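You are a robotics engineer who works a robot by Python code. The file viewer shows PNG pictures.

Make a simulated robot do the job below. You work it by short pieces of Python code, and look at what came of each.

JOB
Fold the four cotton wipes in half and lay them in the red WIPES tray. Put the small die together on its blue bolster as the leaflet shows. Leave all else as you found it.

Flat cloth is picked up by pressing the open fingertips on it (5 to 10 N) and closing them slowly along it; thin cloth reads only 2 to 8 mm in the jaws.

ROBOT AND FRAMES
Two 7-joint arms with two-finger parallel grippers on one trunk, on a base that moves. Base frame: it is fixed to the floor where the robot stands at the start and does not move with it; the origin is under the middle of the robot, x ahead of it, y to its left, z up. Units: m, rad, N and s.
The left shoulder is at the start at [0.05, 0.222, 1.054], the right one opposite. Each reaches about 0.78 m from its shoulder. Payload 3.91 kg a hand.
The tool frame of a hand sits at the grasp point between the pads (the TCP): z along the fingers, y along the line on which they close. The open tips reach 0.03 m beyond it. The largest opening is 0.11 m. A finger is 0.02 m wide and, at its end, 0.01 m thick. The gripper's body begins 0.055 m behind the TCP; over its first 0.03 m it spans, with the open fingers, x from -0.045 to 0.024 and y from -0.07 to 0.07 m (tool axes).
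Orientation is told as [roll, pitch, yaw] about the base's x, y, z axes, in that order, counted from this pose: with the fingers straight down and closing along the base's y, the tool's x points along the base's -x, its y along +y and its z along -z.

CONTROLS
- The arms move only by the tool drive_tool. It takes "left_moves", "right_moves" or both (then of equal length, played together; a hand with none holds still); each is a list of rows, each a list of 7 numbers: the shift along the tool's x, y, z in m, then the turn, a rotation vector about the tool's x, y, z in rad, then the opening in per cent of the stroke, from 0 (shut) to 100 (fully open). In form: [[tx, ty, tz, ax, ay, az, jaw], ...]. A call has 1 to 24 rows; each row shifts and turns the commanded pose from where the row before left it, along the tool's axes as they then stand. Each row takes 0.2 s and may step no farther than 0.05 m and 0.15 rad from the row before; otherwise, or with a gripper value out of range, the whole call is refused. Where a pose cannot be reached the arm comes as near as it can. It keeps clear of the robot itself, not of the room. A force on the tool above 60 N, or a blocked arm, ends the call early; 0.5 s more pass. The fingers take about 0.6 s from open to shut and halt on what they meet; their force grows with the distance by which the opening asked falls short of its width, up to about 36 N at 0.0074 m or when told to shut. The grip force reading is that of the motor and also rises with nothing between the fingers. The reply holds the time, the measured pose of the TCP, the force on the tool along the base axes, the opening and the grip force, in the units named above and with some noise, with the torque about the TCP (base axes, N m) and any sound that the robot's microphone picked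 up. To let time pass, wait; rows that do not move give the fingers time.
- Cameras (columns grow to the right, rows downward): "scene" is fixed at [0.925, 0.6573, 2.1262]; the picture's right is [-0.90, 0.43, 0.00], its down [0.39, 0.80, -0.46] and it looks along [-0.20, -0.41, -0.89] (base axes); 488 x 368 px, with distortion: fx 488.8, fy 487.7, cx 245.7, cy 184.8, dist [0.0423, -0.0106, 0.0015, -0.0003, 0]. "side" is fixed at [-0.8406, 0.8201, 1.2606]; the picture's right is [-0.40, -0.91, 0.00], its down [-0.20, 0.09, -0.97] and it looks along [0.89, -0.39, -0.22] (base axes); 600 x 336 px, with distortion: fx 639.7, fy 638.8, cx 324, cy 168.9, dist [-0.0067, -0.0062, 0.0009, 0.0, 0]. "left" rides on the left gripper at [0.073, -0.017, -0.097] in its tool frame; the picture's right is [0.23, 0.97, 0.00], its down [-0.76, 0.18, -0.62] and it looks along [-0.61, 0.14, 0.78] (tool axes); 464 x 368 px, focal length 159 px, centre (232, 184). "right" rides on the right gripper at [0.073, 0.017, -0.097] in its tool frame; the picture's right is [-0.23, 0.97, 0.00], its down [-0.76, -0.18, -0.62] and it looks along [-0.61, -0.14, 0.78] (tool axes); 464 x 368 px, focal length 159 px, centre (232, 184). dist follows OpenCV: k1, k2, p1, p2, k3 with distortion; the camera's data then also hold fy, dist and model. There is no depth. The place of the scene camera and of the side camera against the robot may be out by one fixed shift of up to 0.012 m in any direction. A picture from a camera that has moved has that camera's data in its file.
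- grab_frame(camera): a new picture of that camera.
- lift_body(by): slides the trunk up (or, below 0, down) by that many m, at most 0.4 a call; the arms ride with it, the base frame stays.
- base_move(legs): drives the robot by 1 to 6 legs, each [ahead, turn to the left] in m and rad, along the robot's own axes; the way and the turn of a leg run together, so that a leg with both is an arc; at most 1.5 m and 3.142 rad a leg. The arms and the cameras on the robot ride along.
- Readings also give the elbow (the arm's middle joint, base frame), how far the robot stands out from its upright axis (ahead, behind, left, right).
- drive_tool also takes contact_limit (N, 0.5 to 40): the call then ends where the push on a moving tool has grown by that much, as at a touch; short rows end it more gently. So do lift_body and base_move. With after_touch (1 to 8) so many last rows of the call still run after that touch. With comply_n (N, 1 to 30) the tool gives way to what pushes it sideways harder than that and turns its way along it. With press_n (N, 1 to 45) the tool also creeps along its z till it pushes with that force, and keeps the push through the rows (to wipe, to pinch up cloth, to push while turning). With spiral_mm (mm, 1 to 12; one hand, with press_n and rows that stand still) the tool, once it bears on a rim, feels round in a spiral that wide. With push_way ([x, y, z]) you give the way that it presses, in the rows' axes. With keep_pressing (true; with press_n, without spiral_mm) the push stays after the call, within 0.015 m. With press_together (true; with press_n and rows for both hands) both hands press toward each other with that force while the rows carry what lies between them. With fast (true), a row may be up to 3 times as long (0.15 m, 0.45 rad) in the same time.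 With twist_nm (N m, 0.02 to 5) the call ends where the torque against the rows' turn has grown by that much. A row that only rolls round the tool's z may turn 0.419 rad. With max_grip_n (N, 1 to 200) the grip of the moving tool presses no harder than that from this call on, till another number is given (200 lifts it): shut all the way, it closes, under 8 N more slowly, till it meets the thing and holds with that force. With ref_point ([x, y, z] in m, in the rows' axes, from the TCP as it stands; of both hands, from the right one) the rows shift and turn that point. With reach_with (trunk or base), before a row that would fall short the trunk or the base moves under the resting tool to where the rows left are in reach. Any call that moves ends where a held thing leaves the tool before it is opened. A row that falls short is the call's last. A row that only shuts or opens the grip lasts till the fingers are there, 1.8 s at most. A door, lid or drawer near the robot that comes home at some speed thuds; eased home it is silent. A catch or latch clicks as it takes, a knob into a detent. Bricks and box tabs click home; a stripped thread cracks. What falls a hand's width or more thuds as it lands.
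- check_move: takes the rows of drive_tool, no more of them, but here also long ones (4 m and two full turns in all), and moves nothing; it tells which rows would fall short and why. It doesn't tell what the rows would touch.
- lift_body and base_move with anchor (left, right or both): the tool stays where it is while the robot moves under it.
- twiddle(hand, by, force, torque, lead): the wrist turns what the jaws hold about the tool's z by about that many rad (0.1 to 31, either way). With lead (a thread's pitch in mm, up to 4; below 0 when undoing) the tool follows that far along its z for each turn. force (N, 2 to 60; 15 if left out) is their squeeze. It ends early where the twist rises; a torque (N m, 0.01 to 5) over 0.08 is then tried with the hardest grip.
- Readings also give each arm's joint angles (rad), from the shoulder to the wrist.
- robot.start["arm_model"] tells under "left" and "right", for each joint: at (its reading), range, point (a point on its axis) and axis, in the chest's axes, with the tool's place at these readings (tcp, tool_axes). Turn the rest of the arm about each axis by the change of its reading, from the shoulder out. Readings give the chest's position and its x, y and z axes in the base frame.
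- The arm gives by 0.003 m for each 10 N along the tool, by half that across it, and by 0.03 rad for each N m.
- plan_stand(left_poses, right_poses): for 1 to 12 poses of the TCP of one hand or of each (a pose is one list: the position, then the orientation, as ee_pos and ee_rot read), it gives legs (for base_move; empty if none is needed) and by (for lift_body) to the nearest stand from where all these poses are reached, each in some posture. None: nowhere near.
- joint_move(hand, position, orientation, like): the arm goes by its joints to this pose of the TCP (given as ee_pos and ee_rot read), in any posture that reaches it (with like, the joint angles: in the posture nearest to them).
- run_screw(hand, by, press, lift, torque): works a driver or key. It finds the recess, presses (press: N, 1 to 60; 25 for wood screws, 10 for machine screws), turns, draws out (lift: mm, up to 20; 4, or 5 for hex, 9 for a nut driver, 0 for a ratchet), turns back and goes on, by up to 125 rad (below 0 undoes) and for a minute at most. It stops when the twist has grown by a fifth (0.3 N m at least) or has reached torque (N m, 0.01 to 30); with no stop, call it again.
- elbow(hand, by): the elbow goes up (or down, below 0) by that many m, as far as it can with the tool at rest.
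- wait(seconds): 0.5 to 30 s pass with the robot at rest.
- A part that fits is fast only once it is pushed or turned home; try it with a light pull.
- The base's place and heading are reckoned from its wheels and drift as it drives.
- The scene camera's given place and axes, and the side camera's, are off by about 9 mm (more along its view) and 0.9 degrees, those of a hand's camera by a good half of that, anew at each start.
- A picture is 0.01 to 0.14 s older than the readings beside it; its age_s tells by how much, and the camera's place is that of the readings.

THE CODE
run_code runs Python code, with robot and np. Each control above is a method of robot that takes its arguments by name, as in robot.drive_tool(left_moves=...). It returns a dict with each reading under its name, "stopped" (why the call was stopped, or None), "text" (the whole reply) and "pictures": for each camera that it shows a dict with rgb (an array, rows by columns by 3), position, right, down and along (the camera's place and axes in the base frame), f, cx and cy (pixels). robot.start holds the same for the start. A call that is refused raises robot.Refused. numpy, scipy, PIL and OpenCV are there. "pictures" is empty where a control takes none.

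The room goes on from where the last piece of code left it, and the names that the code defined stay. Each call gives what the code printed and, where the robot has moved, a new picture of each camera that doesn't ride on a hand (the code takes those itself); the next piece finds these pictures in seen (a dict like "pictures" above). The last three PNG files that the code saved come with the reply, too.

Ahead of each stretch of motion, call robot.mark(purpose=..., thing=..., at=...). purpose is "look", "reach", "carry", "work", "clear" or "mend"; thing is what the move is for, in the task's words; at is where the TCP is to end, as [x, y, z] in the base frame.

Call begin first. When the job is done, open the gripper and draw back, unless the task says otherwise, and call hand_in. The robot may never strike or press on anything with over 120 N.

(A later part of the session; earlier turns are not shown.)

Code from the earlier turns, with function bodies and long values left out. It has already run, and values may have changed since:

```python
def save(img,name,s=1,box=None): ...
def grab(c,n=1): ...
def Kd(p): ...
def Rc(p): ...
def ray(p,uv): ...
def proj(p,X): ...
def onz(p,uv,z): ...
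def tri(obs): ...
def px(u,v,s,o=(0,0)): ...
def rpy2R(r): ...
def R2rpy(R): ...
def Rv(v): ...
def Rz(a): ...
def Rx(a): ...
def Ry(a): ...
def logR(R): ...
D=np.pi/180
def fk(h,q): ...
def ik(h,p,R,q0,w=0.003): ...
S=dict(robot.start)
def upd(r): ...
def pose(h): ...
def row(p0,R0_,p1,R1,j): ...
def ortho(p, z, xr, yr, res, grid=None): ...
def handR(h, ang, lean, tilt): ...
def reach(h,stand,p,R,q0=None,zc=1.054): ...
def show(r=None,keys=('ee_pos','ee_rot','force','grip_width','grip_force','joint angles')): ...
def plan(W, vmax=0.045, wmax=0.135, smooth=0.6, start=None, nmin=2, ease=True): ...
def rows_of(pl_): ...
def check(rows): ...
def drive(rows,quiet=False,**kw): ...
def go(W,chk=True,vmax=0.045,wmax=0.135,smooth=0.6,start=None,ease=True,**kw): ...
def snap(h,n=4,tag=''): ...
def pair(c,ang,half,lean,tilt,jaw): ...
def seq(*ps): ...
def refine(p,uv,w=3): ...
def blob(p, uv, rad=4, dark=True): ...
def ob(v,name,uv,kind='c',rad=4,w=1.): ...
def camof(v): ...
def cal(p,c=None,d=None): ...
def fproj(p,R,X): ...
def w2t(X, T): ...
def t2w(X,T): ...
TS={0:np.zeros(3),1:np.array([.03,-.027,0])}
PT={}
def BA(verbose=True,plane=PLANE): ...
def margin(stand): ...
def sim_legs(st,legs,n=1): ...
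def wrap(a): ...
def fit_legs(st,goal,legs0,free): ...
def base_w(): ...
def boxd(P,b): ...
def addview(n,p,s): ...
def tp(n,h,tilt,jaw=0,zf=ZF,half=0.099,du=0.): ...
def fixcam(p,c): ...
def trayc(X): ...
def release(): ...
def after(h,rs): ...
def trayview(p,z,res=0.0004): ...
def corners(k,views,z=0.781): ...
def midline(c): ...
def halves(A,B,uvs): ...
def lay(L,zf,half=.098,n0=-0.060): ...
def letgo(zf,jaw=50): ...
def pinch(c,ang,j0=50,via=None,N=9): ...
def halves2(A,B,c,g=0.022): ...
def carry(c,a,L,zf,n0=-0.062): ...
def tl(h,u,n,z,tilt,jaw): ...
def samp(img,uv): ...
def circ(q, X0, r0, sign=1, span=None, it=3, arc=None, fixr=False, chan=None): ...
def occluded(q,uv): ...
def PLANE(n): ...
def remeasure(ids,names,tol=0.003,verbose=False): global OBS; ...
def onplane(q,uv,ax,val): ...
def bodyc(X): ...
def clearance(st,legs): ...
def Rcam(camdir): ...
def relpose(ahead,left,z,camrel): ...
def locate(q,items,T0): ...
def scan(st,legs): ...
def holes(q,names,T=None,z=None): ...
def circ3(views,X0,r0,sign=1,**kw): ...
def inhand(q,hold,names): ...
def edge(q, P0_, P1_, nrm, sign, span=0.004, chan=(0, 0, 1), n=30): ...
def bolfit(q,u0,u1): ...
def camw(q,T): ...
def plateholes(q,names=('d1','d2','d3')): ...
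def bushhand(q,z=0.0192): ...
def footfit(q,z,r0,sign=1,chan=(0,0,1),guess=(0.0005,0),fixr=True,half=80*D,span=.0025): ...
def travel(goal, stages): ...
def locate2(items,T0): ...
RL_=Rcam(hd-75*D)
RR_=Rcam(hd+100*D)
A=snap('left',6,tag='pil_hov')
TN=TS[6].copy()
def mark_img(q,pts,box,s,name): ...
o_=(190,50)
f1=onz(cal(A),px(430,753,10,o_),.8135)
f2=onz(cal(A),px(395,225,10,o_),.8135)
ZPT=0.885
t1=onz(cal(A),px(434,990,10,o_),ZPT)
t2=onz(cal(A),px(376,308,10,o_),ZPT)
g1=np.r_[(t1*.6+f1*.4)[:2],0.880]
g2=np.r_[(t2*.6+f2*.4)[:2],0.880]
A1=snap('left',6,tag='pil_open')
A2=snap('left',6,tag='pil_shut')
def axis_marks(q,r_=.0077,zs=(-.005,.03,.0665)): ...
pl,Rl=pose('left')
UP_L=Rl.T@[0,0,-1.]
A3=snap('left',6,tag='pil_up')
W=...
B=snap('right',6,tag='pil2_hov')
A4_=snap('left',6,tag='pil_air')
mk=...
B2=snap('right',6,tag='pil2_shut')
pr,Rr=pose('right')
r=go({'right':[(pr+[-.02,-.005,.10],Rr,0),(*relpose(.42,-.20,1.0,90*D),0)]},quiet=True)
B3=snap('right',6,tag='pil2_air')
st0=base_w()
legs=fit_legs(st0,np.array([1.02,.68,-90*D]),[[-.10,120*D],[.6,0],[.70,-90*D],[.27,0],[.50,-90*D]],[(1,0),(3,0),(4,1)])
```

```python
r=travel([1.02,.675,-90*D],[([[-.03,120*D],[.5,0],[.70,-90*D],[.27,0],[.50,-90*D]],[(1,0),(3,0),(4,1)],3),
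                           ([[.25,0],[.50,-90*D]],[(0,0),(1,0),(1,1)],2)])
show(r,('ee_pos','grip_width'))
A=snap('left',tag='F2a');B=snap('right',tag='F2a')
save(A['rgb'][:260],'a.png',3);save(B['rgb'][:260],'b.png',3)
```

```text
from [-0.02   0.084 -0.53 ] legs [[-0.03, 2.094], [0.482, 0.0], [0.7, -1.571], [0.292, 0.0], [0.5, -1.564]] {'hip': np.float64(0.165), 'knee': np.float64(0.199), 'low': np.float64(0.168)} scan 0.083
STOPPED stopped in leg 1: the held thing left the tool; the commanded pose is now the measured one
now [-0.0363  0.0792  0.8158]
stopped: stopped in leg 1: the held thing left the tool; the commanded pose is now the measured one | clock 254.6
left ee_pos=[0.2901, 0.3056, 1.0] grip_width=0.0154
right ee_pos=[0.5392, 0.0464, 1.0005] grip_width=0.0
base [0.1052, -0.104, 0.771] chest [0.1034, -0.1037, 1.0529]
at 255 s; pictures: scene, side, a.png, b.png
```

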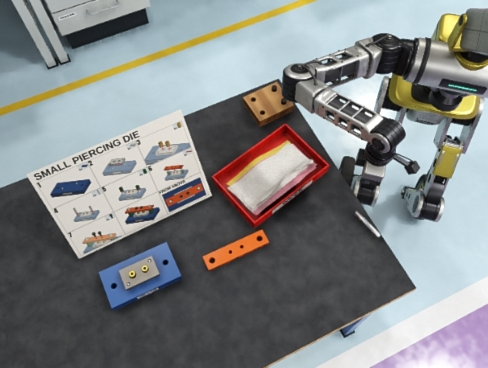

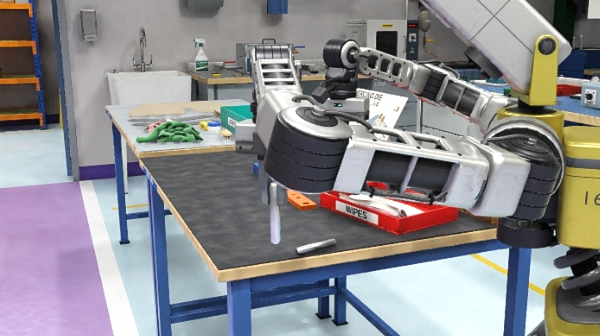

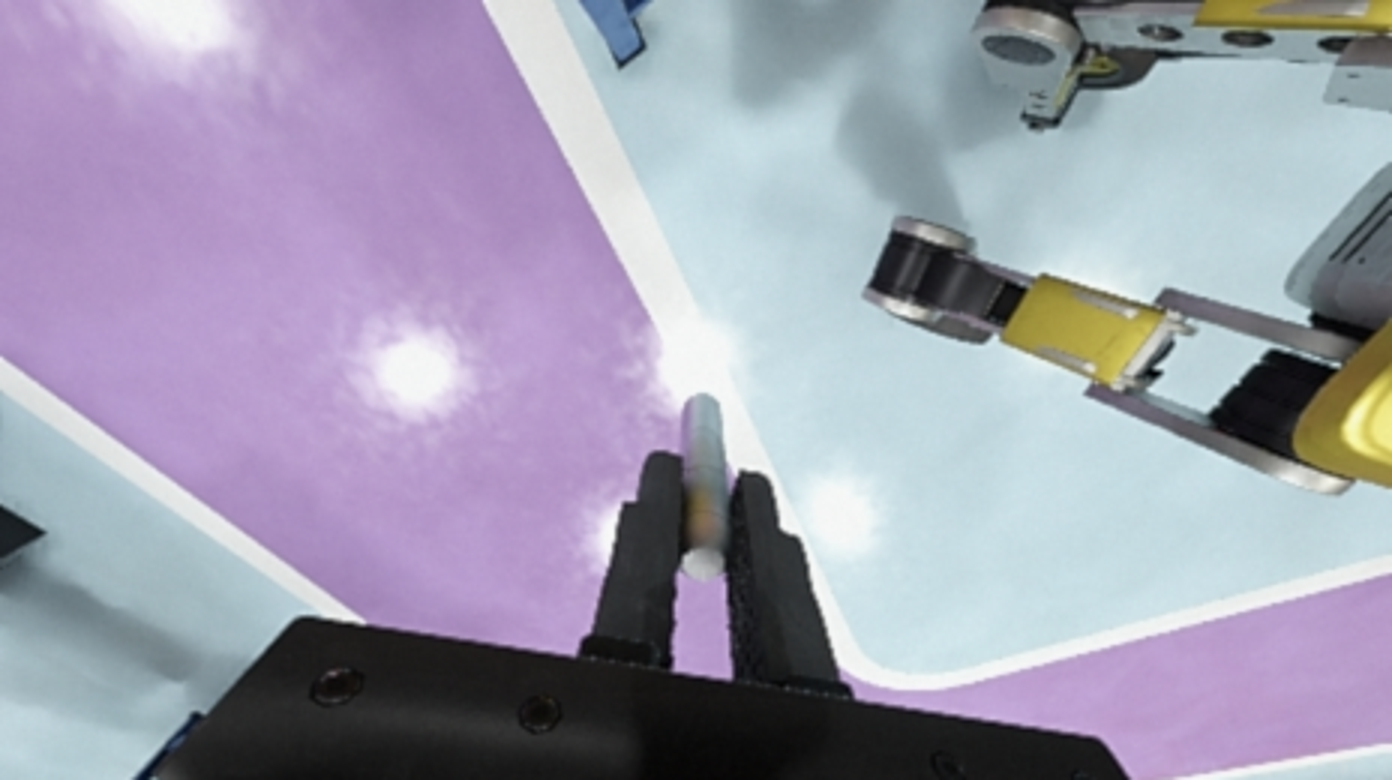

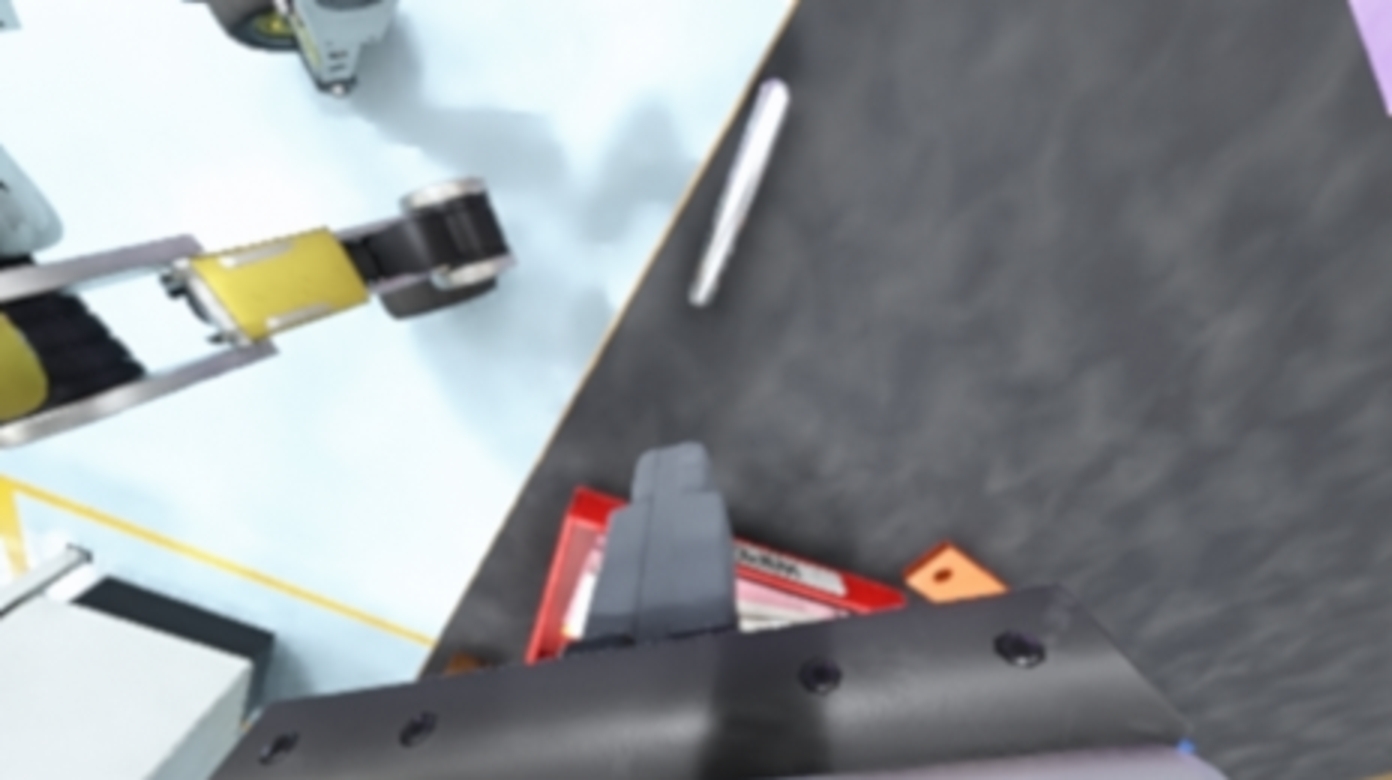

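```python
print(r['text'])
B1=snap('right',6,tag='drop');A1=snap('left',6,tag='drop');cs=grab('scene',6);ss=grab('side',6)
save(np.hstack([B['rgb'][10:115,215:285],B1['rgb'][10:115,215:285]]),'a.png',10)
save(cs['rgb'],'b.png',8,(220,70,420,260))
save(mark_img(A1,axis_marks(A1,zs=(-.005,.089)),(190,90,290,225),8,None),'c.png')
```

```text
clock: 254.6
left_ee_pos: [0.2901, 0.3056, 1.0]
left_ee_rot: [0.005, 0.002, 2.344]
left_force: [-0.1, -2.3, -3.5]
left_wrist_torque: [0.5, -0.02, -0.17]
left_grip_width: 0.0154
left_grip_force: 36.0
left_joint angles: [1.822, 0.721, -1.436, 1.784, -1.311, 1.819, -0.461]
left_elbow: [0.022, 0.38, 1.114]
right_ee_pos: [0.5392, 0.0464, 1.0005]
right_ee_rot: [0.004, -0.002, -0.806]
right_force: [0.4, -0.4, 1.4]
right_wrist_torque: [-0.07, 0.07, -0.05]
right_grip_width: 0.0
right_grip_force: 24.8
right_joint angles: [1.833, 0.815, -1.445, 1.813, -1.318, 1.829, -0.524]
right_elbow: [0.586, -0.228, 1.112]
trunk travel left (down, up): [-0.295, 0.188]
robot x, y, heading: [0.1052, -0.104, 0.771]
stands out: [0.48, 0.29, 0.47, 0.49]
chest position: [0.1034, -0.1037, 1.0529]
chest axes: [[0.7173, 0.6968, -0.0001], [-0.6968, 0.7173, 0.0], [0.0001, 0.0001, 1.0]]
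heard: thud
stops so far: 1
stopped in leg 1: the held thing left the tool; the commanded pose is now the measured one
at 255 s; pictures: a.png, b.png, c.png
```

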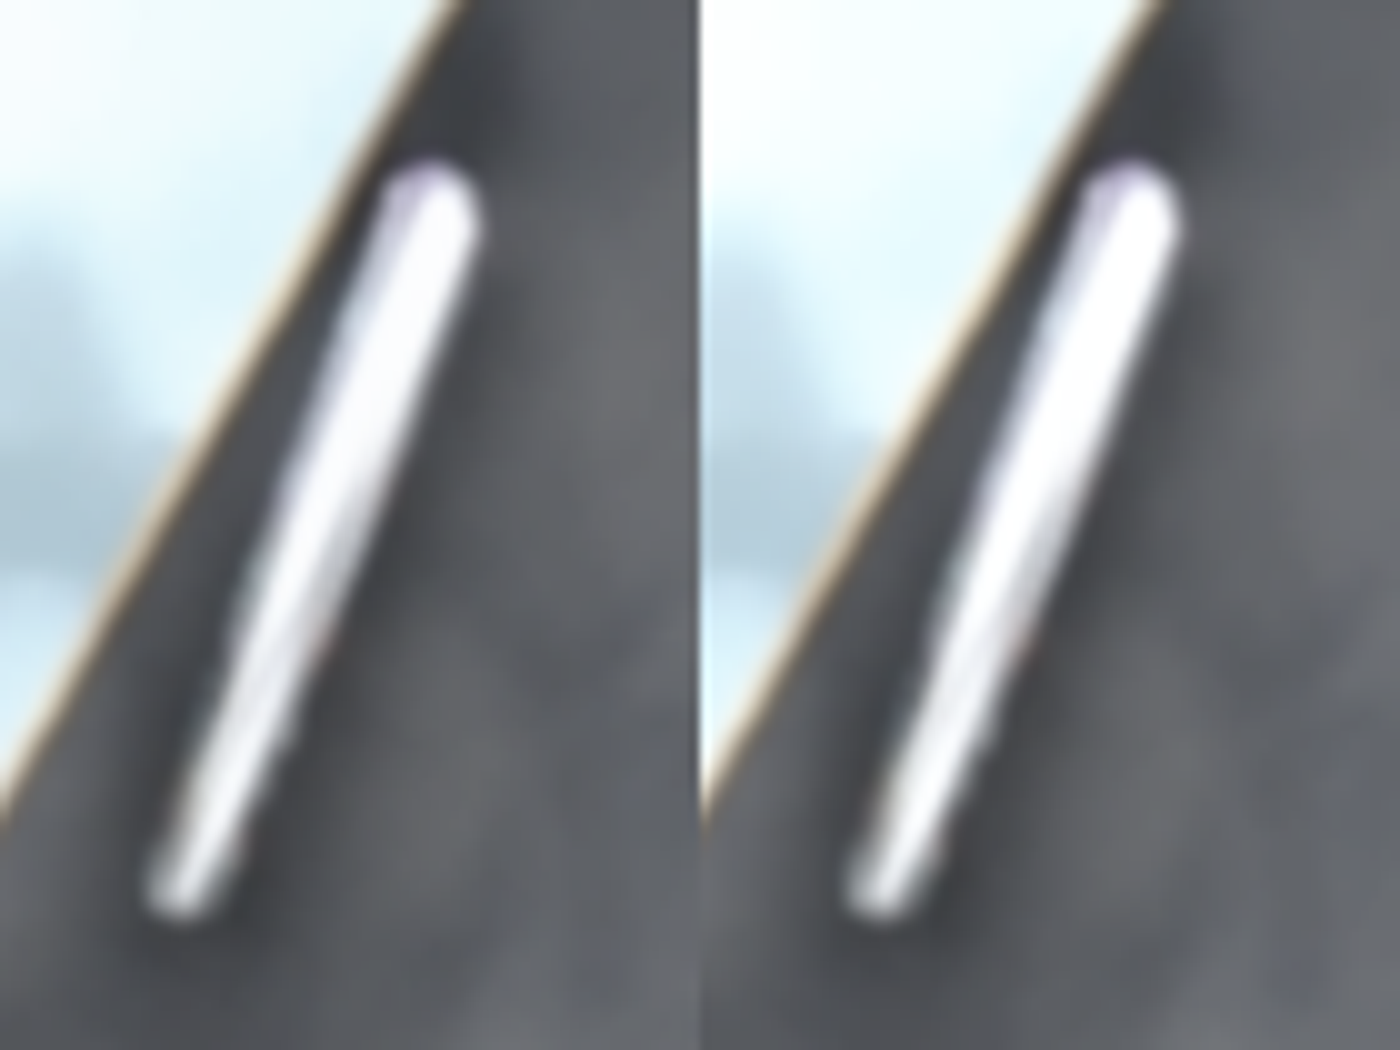

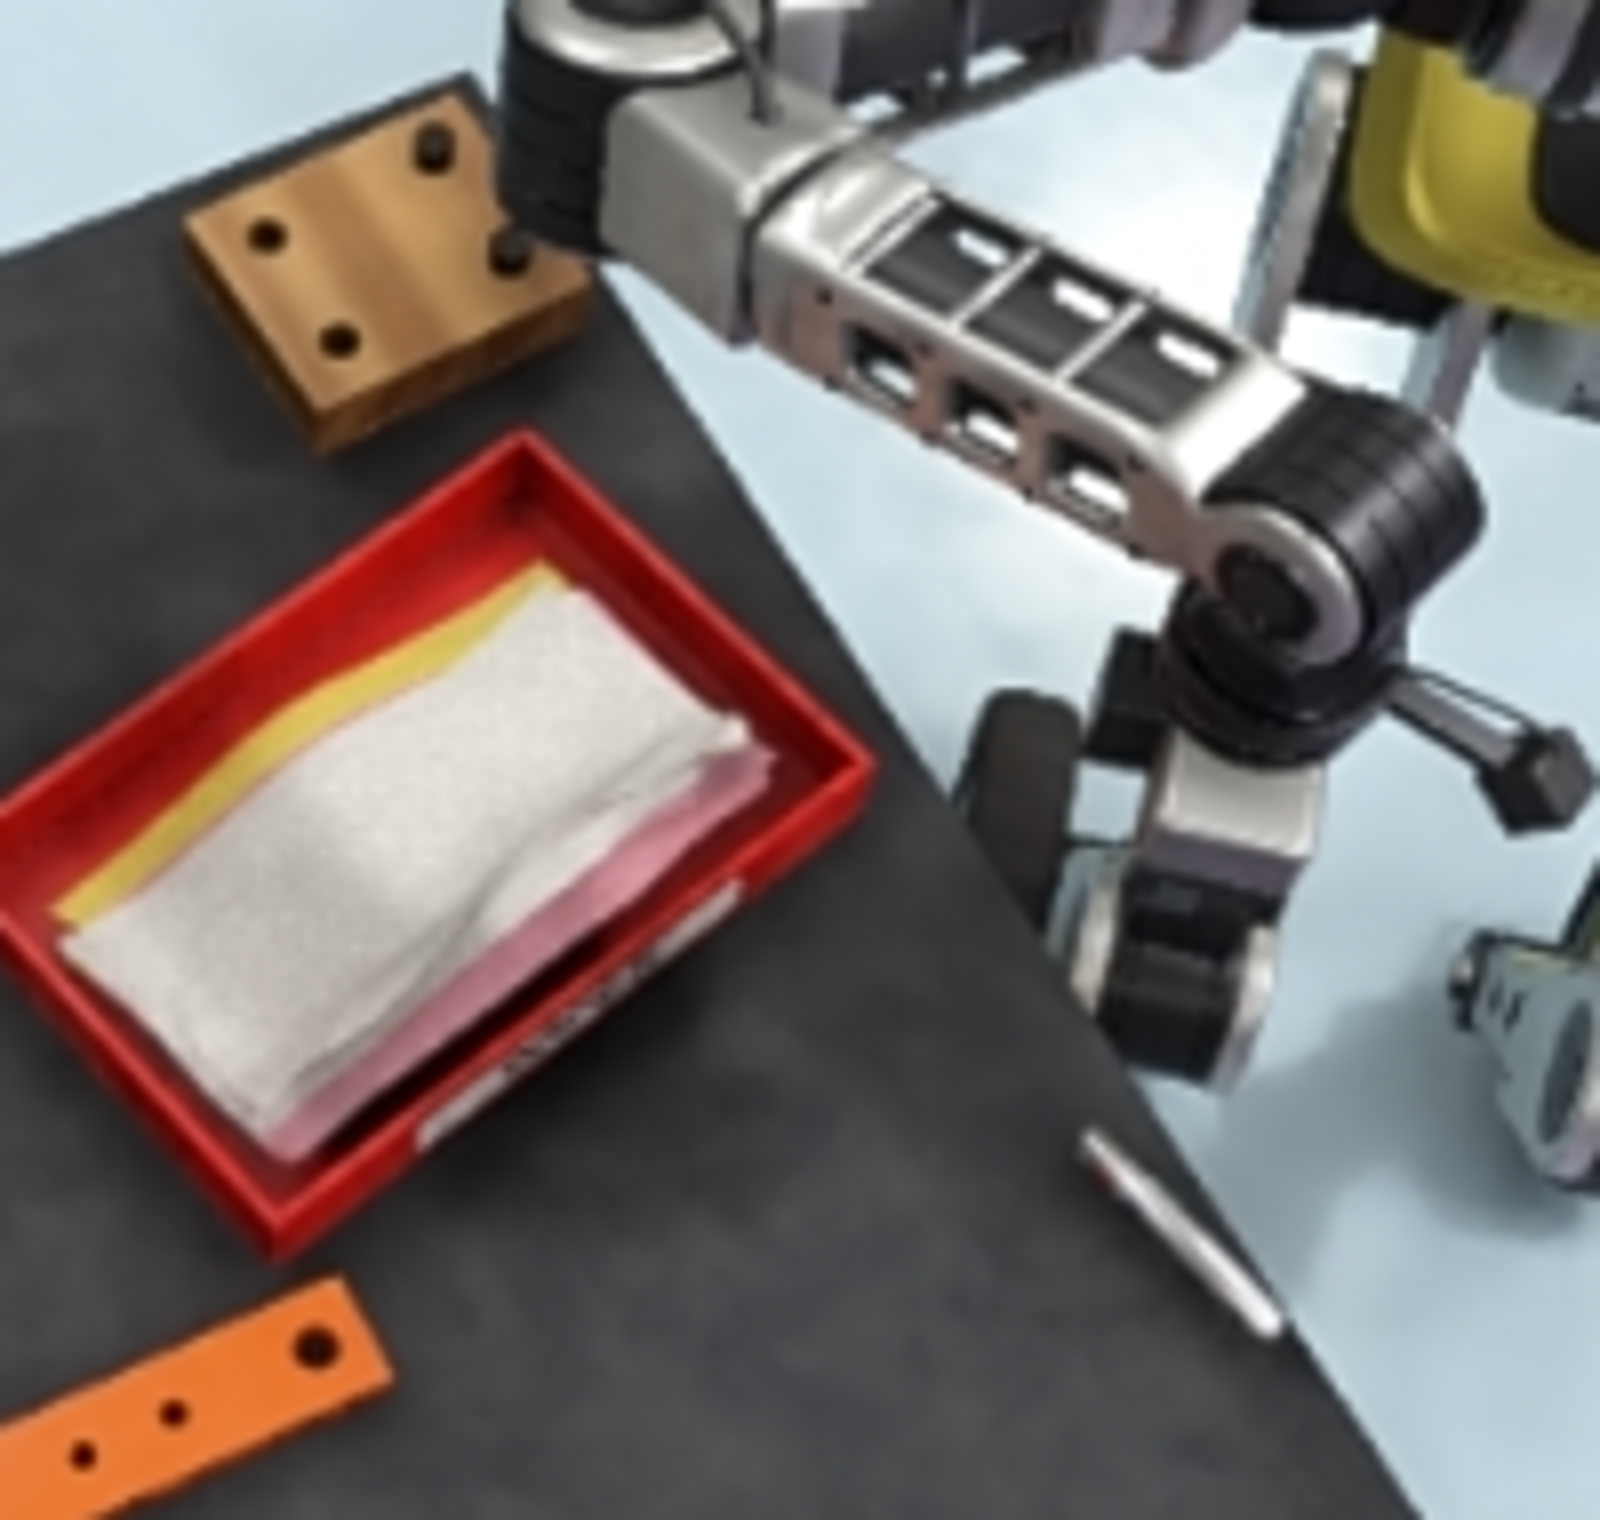

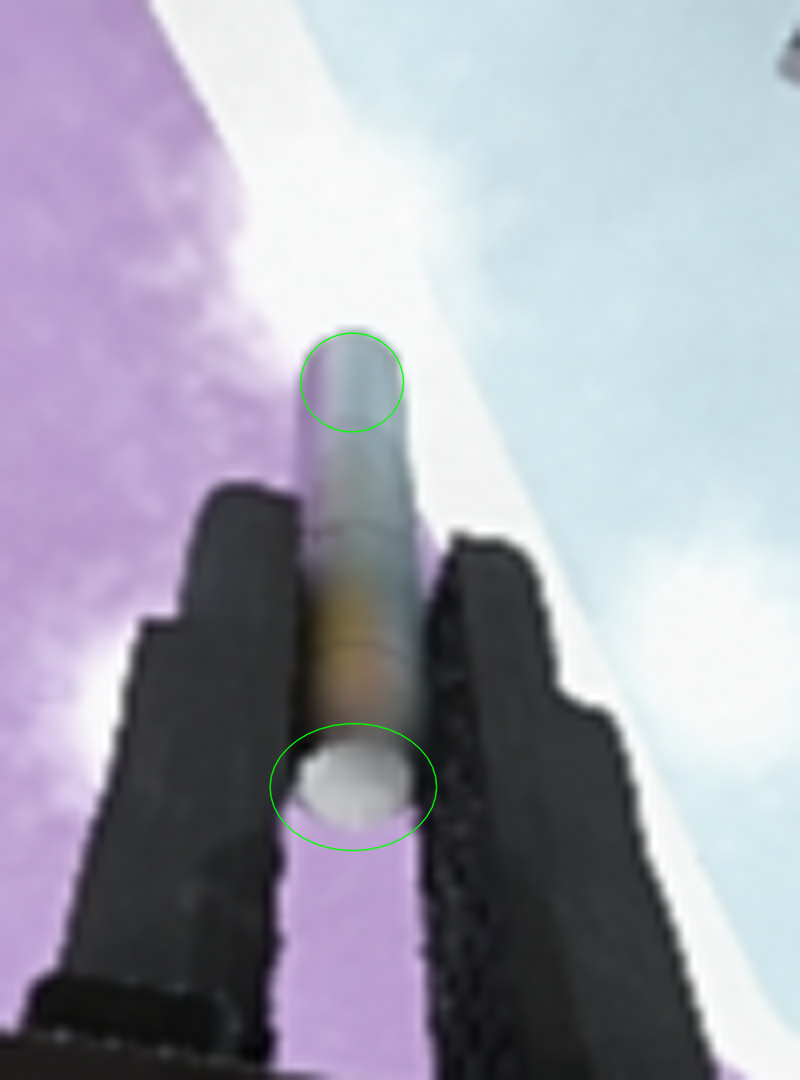

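```python
e1=t2w(onz(cal(B1),px(432,205,10,(215,10)),.7875),TN);e2=t2w(onz(cal(B1),px(182,895,10,(215,10)),.7875),TN)
scW=cal(cs,'scene');E1=onz(scW,px(1272,1330,8,(220,70)),.7875);E2=onz(scW,px(1088,1135,8,(220,70)),.7875);print(e1,e2,E1,E2,np.linalg.norm(E1-E2))
ax=(E2-E1)/np.linalg.norm(E2-E1)   # toward the -y end
def Rlean(ax,th):
    z=ax*np.sin(th)+np.array([0,0,-1.])*np.cos(th);x=ax*np.cos(th)+np.array([0,0,1.])*np.sin(th);return np.c_[x,np.cross(z,x),z]
for stx in(.93,.98,1.03):
    R=Rlean(ax,55*D);p=(E1+E2)/2-.03*R[:,2];q0=np.array(S['right_joint angles'])
    print(stx,reach('right',(stx,.675,-90*D),p,R,q0))
robot.mark(purpose='carry',thing='first guide pillar',at=[1.093,0.173,0.88])
r=travel([.96,.68,-90*D],[([[0,43*D],[.48,0],[.70,-90*D],[.25,0],[.50,-90*D]],[(1,0),(3,0),(4,1)],3),
                           ([[.2,0],[.50,-90*D]],[(0,0),(1,0),(1,1)],2)])
show(r,('ee_pos','grip_width'))
A=snap('left',tag='F2a');B=snap('right',tag='F2a')
save(A['rgb'][:260],'a.png',3);save(B['rgb'][:260],'b.png',3)
```

```text
[0.3688 0.3573 0.7875] [0.3878 0.2651 0.7875] [0.3584 0.367  0.7875] [0.3768 0.2722 0.7875] 0.09663271019366573
0.93 (array([ 2.181 ,  2.2117, -2.2283,  1.6827, -1.2052,  0.7441, -0.9464]), np.float64(6.11768890158935e-05), np.float64(0.0005277759268391062))
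0.98 (array([ 2.3002,  2.1555, -2.2481,  1.448 , -1.1241,  0.8741, -1.0918]), np.float64(7.061035176445837e-05), np.float64(0.0004955888272128848))
1.03 (array([ 2.4634,  2.0718, -2.3179,  1.1641, -1.0658,  1.0079, -1.2369]), np.float64(0.00011142886407289396), np.float64(0.000519863693046716))
from [-0.036  0.079  0.816] legs [[0.0, 0.75], [0.477, 0.0], [0.7, -1.571], [0.229, 0.0], [0.5, -1.566]] {'hip': np.float64(0.17), 'knee': np.float64(0.194), 'low': np.float64(0.163)} scan 0.087
from [0.407 0.987 0.04 ] legs [[0.224, 0.0], [0.51, -1.611]] {'hip': np.float64(0.17), 'knee': np.float64(0.271), 'low': np.float64(0.238)} scan 0.238
now [ 0.9484  0.6851 -1.5542]
stopped: None | clock 269.1
left ee_pos=[1.2686, 0.0309, 1.0005] grip_width=0.0154
right ee_pos=[0.9091, 0.0438, 1.0004] grip_width=0.0
base [1.116, 0.4572, -1.599] chest [1.1178, 0.4549, 1.0529]
at 269 s; pictures: scene, side, a.png, b.png
```

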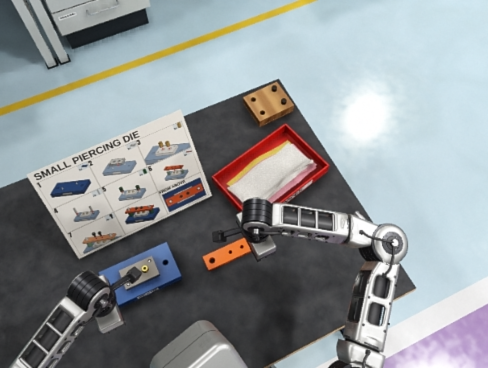

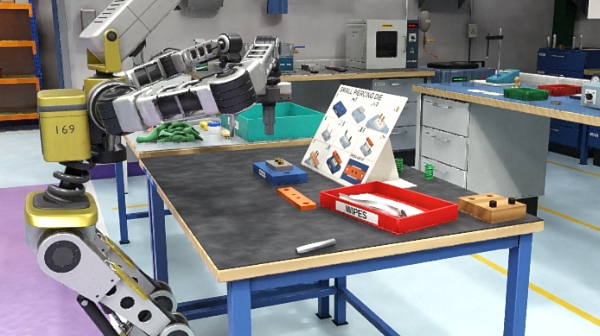

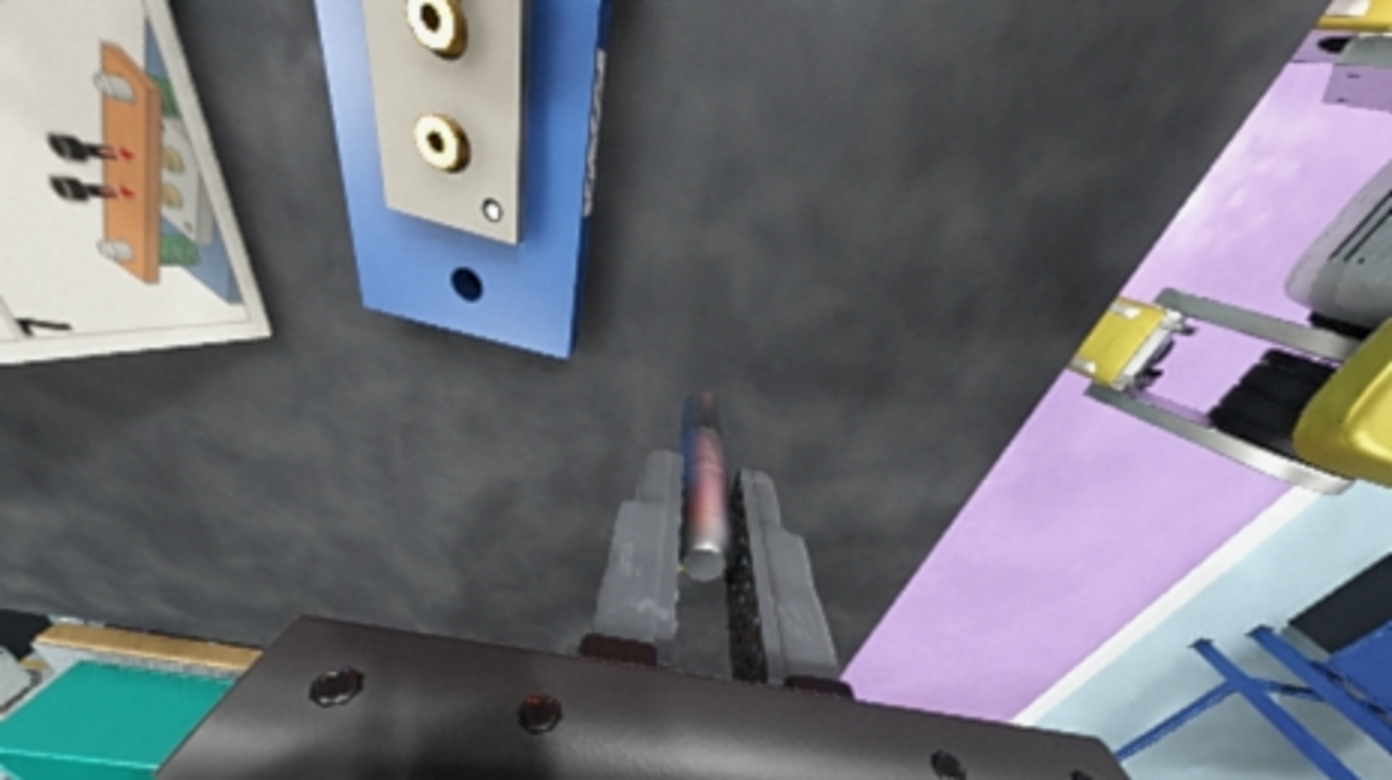

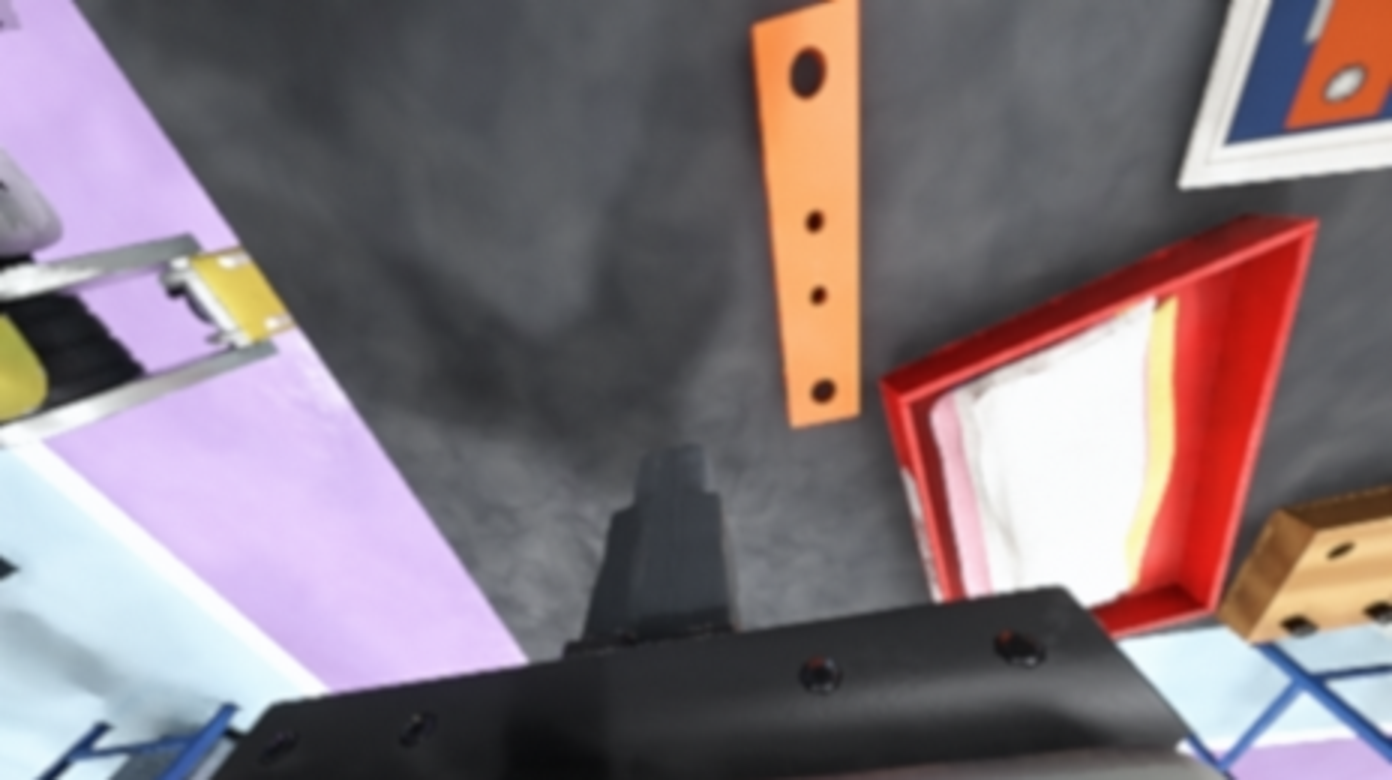

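```python
TS[7]=locate2([(A,PT['hB'],px(467,284,3)),(A,PT['bol_fr'],px(363,306,3)),(A,PT['bol_fl'],px(571,360,3)),(B,PT['o4'],px(807,72,3)),(B,PT['o1'],px(824,390,3)),(B,PT['o3'],px(815,221,3))],TN)
TN=TS[7].copy();print(base_w())
hB=holes(A,['hB'])['hB'];aB=np.arctan2(*(w2t(PT['hB'],TN)-w2t(PT['hA'],TN))[[1,0]])
PL=0.092
def upright(R,axis):
    a=R@axis;w=np.cross(a,[0,0,-1.]);return Rv(w)@R
axL=np.array([UP_L[0],0,1.]);axL/=np.linalg.norm(axL);print(UP_L)
RLF=upright(Rcam(aB+np.pi),axL)
def over(h,R,axis,Lg,gap,off=np.zeros(3)): return h+[0,0,gap]-R@(axis*Lg+off)
robot.mark(purpose='carry',thing='first guide pillar',at=[float(hB[0]),float(hB[1]),0.875])
r=go({'left':[(over(hB,RLF,axL,PL,.05),RLF,0)]},quiet=True);show(r,('ee_pos','ee_rot','force'))
A=snap('left',8,tag='pil_in1');hB=holes(A,['hB'])['hB']
p,R=pose('left');mark_img(A,[(hB,.0081,(255,255,0)),(p+R@axL*.089,.0077,(0,255,0)),(p+R@axL*-.005,.0052,(0,255,0))],(190,90,290,225),8,'a.png');
```

```text
T [ 0.1752 -0.258  -0.0336] res [ 0.   0.6  0.3  0.5 -1.1  0.  -0.1  0.5  0.2  0.6 -0.   0.1]
[ 0.9234  0.7197 -1.5654]
hB [ 1.2665 -0.0955  0.8094] [-0.7 -0.2] 7.74 0.11
[-0.007  0.005  1.   ]
stopped: None | clock 270.6
left ee_pos=[1.2666, -0.0957, 0.9512] ee_rot=[0.002, 0.007, -0.037] force=[-0.3, 1.5, -4.0]
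right ee_pos=[0.9091, 0.0437, 1.0005] ee_rot=[0.004, -0.002, 3.105] force=[-0.1, -1.1, 1.1]
base [1.116, 0.457, -1.601] chest [1.1179, 0.4548, 1.0529]
hB [ 1.2667 -0.0954  0.8094] [-0.6 -0.1] 7.68 0.1
at 271 s; pictures: scene, side, a.png
```

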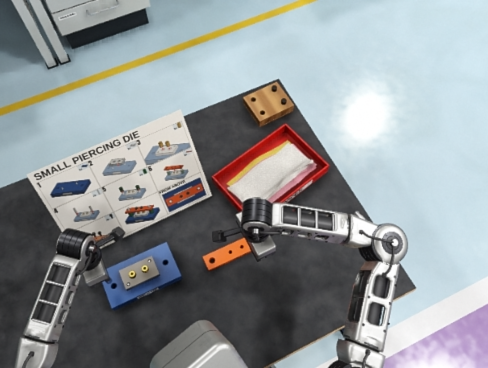

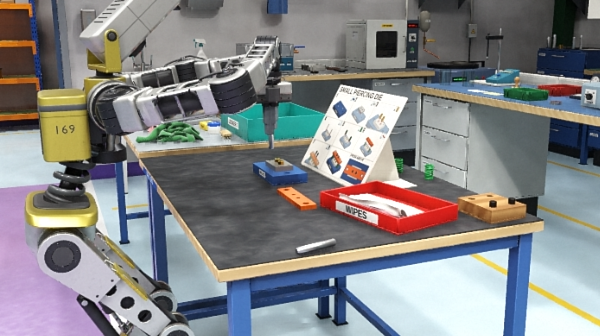

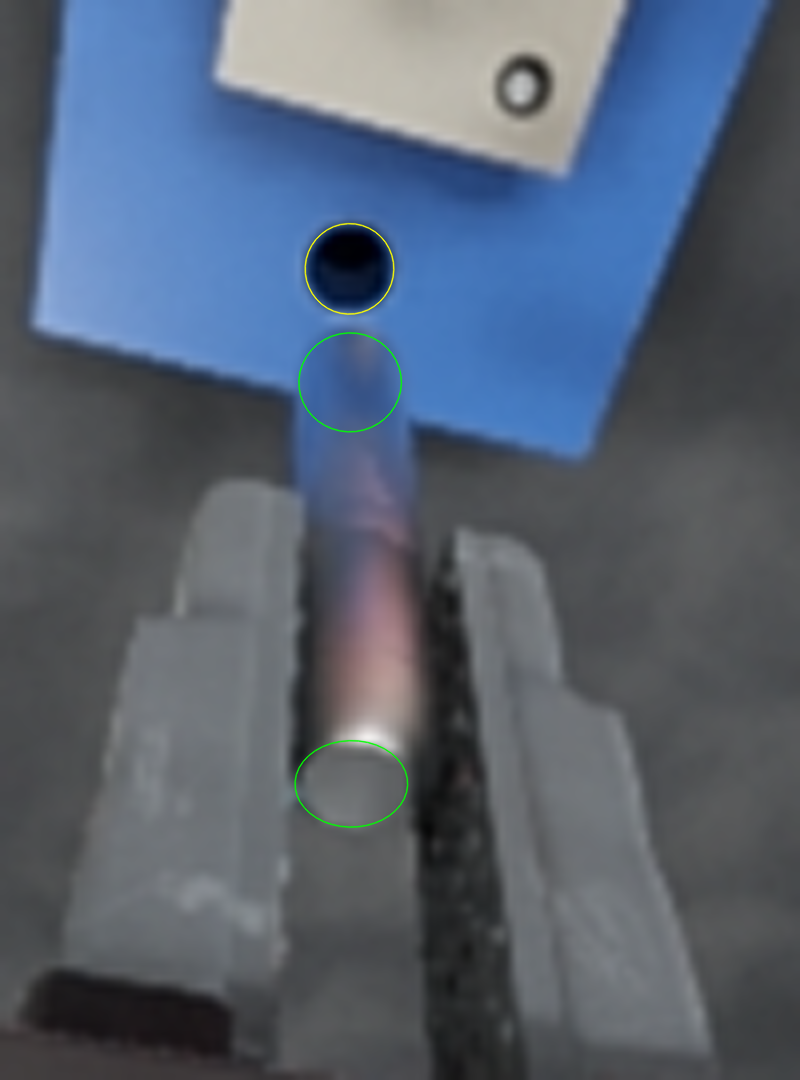

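```python
offL=np.array([0,0.0002,0])
r=go({'left':[(over(hB,RLF,axL,PL,.006,offL),RLF,0)]},vmax=.02,quiet=True);show(r,('ee_pos','ee_rot','force'))
A=snap('left',6,tag='pil_in2');p,R=pose('left');ft=p+R@(axL*PL+offL);print('foot-hole',((ft-hB)*1000).round(2))
robot.mark(purpose='work',thing='first guide pillar',at=[float(hB[0]),float(hB[1]),0.875])
d=R.T@np.r_[(hB-ft)[:2],0];dn=R.T@[0,0,-1.]
rows=[[float(d[0]),float(d[1]),.002,0,0,0,0]]+[[*map(float,dn*.004),0,0,0,0]]*9
r=drive({'left':rows},contact_limit=7,quiet=True);show(r,('ee_pos','ee_rot','force','wrist_torque'))
print('foot depth',(hB[2]-(pose('left')[0][2]-PL))*1000)
A1=snap('left',6,tag='pil_in3');save(np.hstack([q['rgb'][90:225,190:290] for q in(A,A1)]),'a.png',8)
```

```text
stopped: None | clock 271.8
left ee_pos=[1.2665, -0.0958, 0.9072] ee_rot=[0.002, 0.007, -0.037] force=[-1.6, 1.3, -2.0]
right ee_pos=[0.909, 0.0436, 1.0004] ee_rot=[0.004, -0.002, 3.105] force=[-0.1, -1.2, 1.2]
base [1.116, 0.457, -1.601] chest [1.1178, 0.4547, 1.0529]
foot-hole [-0.16  0.03  5.84]
  STOPPED: stopped in row 10 (left hand): the force on the tool changed by as much as was asked; the commanded pose now lies on the row's line, as far along as the tool got
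stopped: stopped in row 10 (left hand): the force on the tool changed by as much as was asked; the commanded pose now lies on the row's line, as far along as the tool got | clock 274.3
left ee_pos=[1.2662, -0.0959, 0.8801] ee_rot=[0.002, 0.007, -0.037] force=[-1.5, 1.3, -0.3] wrist_torque=[-0.21, -0.47, 0.02]
right ee_pos=[0.9089, 0.0438, 1.0004] ee_rot=[0.004, -0.002, 3.105] force=[-0.1, -1.2, 0.6] wrist_torque=[0.27, 0.08, -0.03]
base [1.116, 0.457, -1.601] chest [1.1178, 0.4549, 1.0528]
foot depth 21.258401327952757
at 274 s; pictures: scene, side, a.png
```

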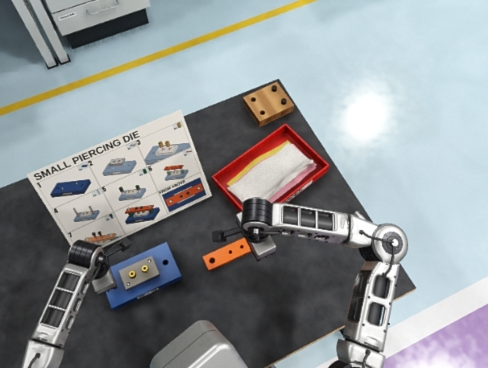

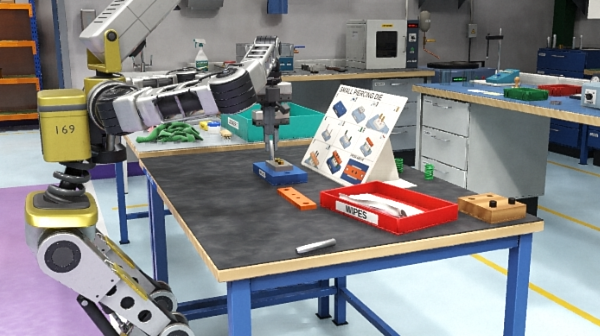

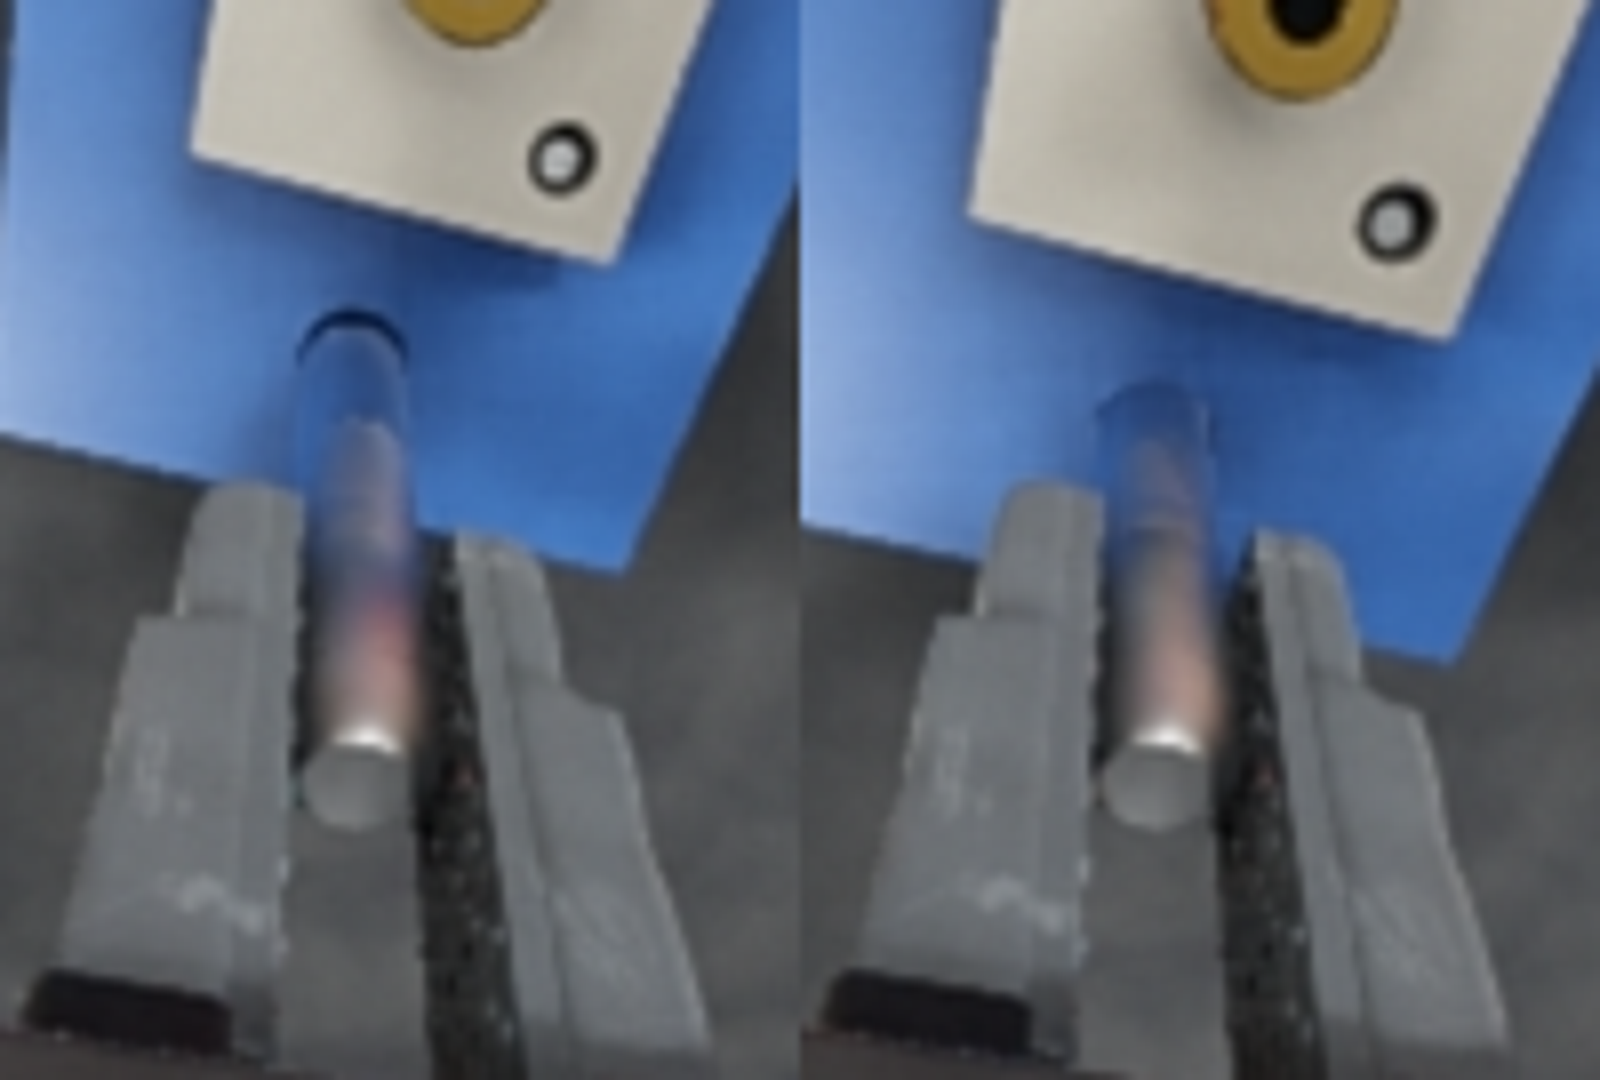

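```python
def topz(q):
    p,R=q['tcp'];c,rr,res=circ(cal(q),p+R@[0,0,-.005],.0052,-1,span=.0015);return (R.T@(c-p)*1000).round(2)
r=drive({'left':[[0,0,0,0,0,0,0.]]*7},press_n=20);show(r,('ee_pos','force','grip_width'))
A2=snap('left',6,tag='pil_press');print(topz(A1),topz(A2))
save(np.hstack([q['rgb'][90:225,190:290] for q in(A1,A2)]),'a.png',8)
```

```text
note: {'left_mean force': [0.47, 2.52, 14.5], 'right_mean force': [-0.21, -1.57, 0.4], "left joints allow a turn about the tool's z of": [2.094, -3.84], 'stops so far': 1}
stopped: None | clock 275.8
left ee_pos=[1.2659, -0.0953, 0.88] force=[0.6, 3.3, 19.5] grip_width=0.0154
right ee_pos=[0.9086, 0.0452, 1.0009] force=[-0.3, -1.6, 0.4] grip_width=0.0
base [1.116, 0.457, -1.601] chest [1.1175, 0.4564, 1.0529]
[ 0.82  0.88 -4.99] [ 0.64  0.68 -5.  ]
at 276 s; pictures: scene, side, a.png
```

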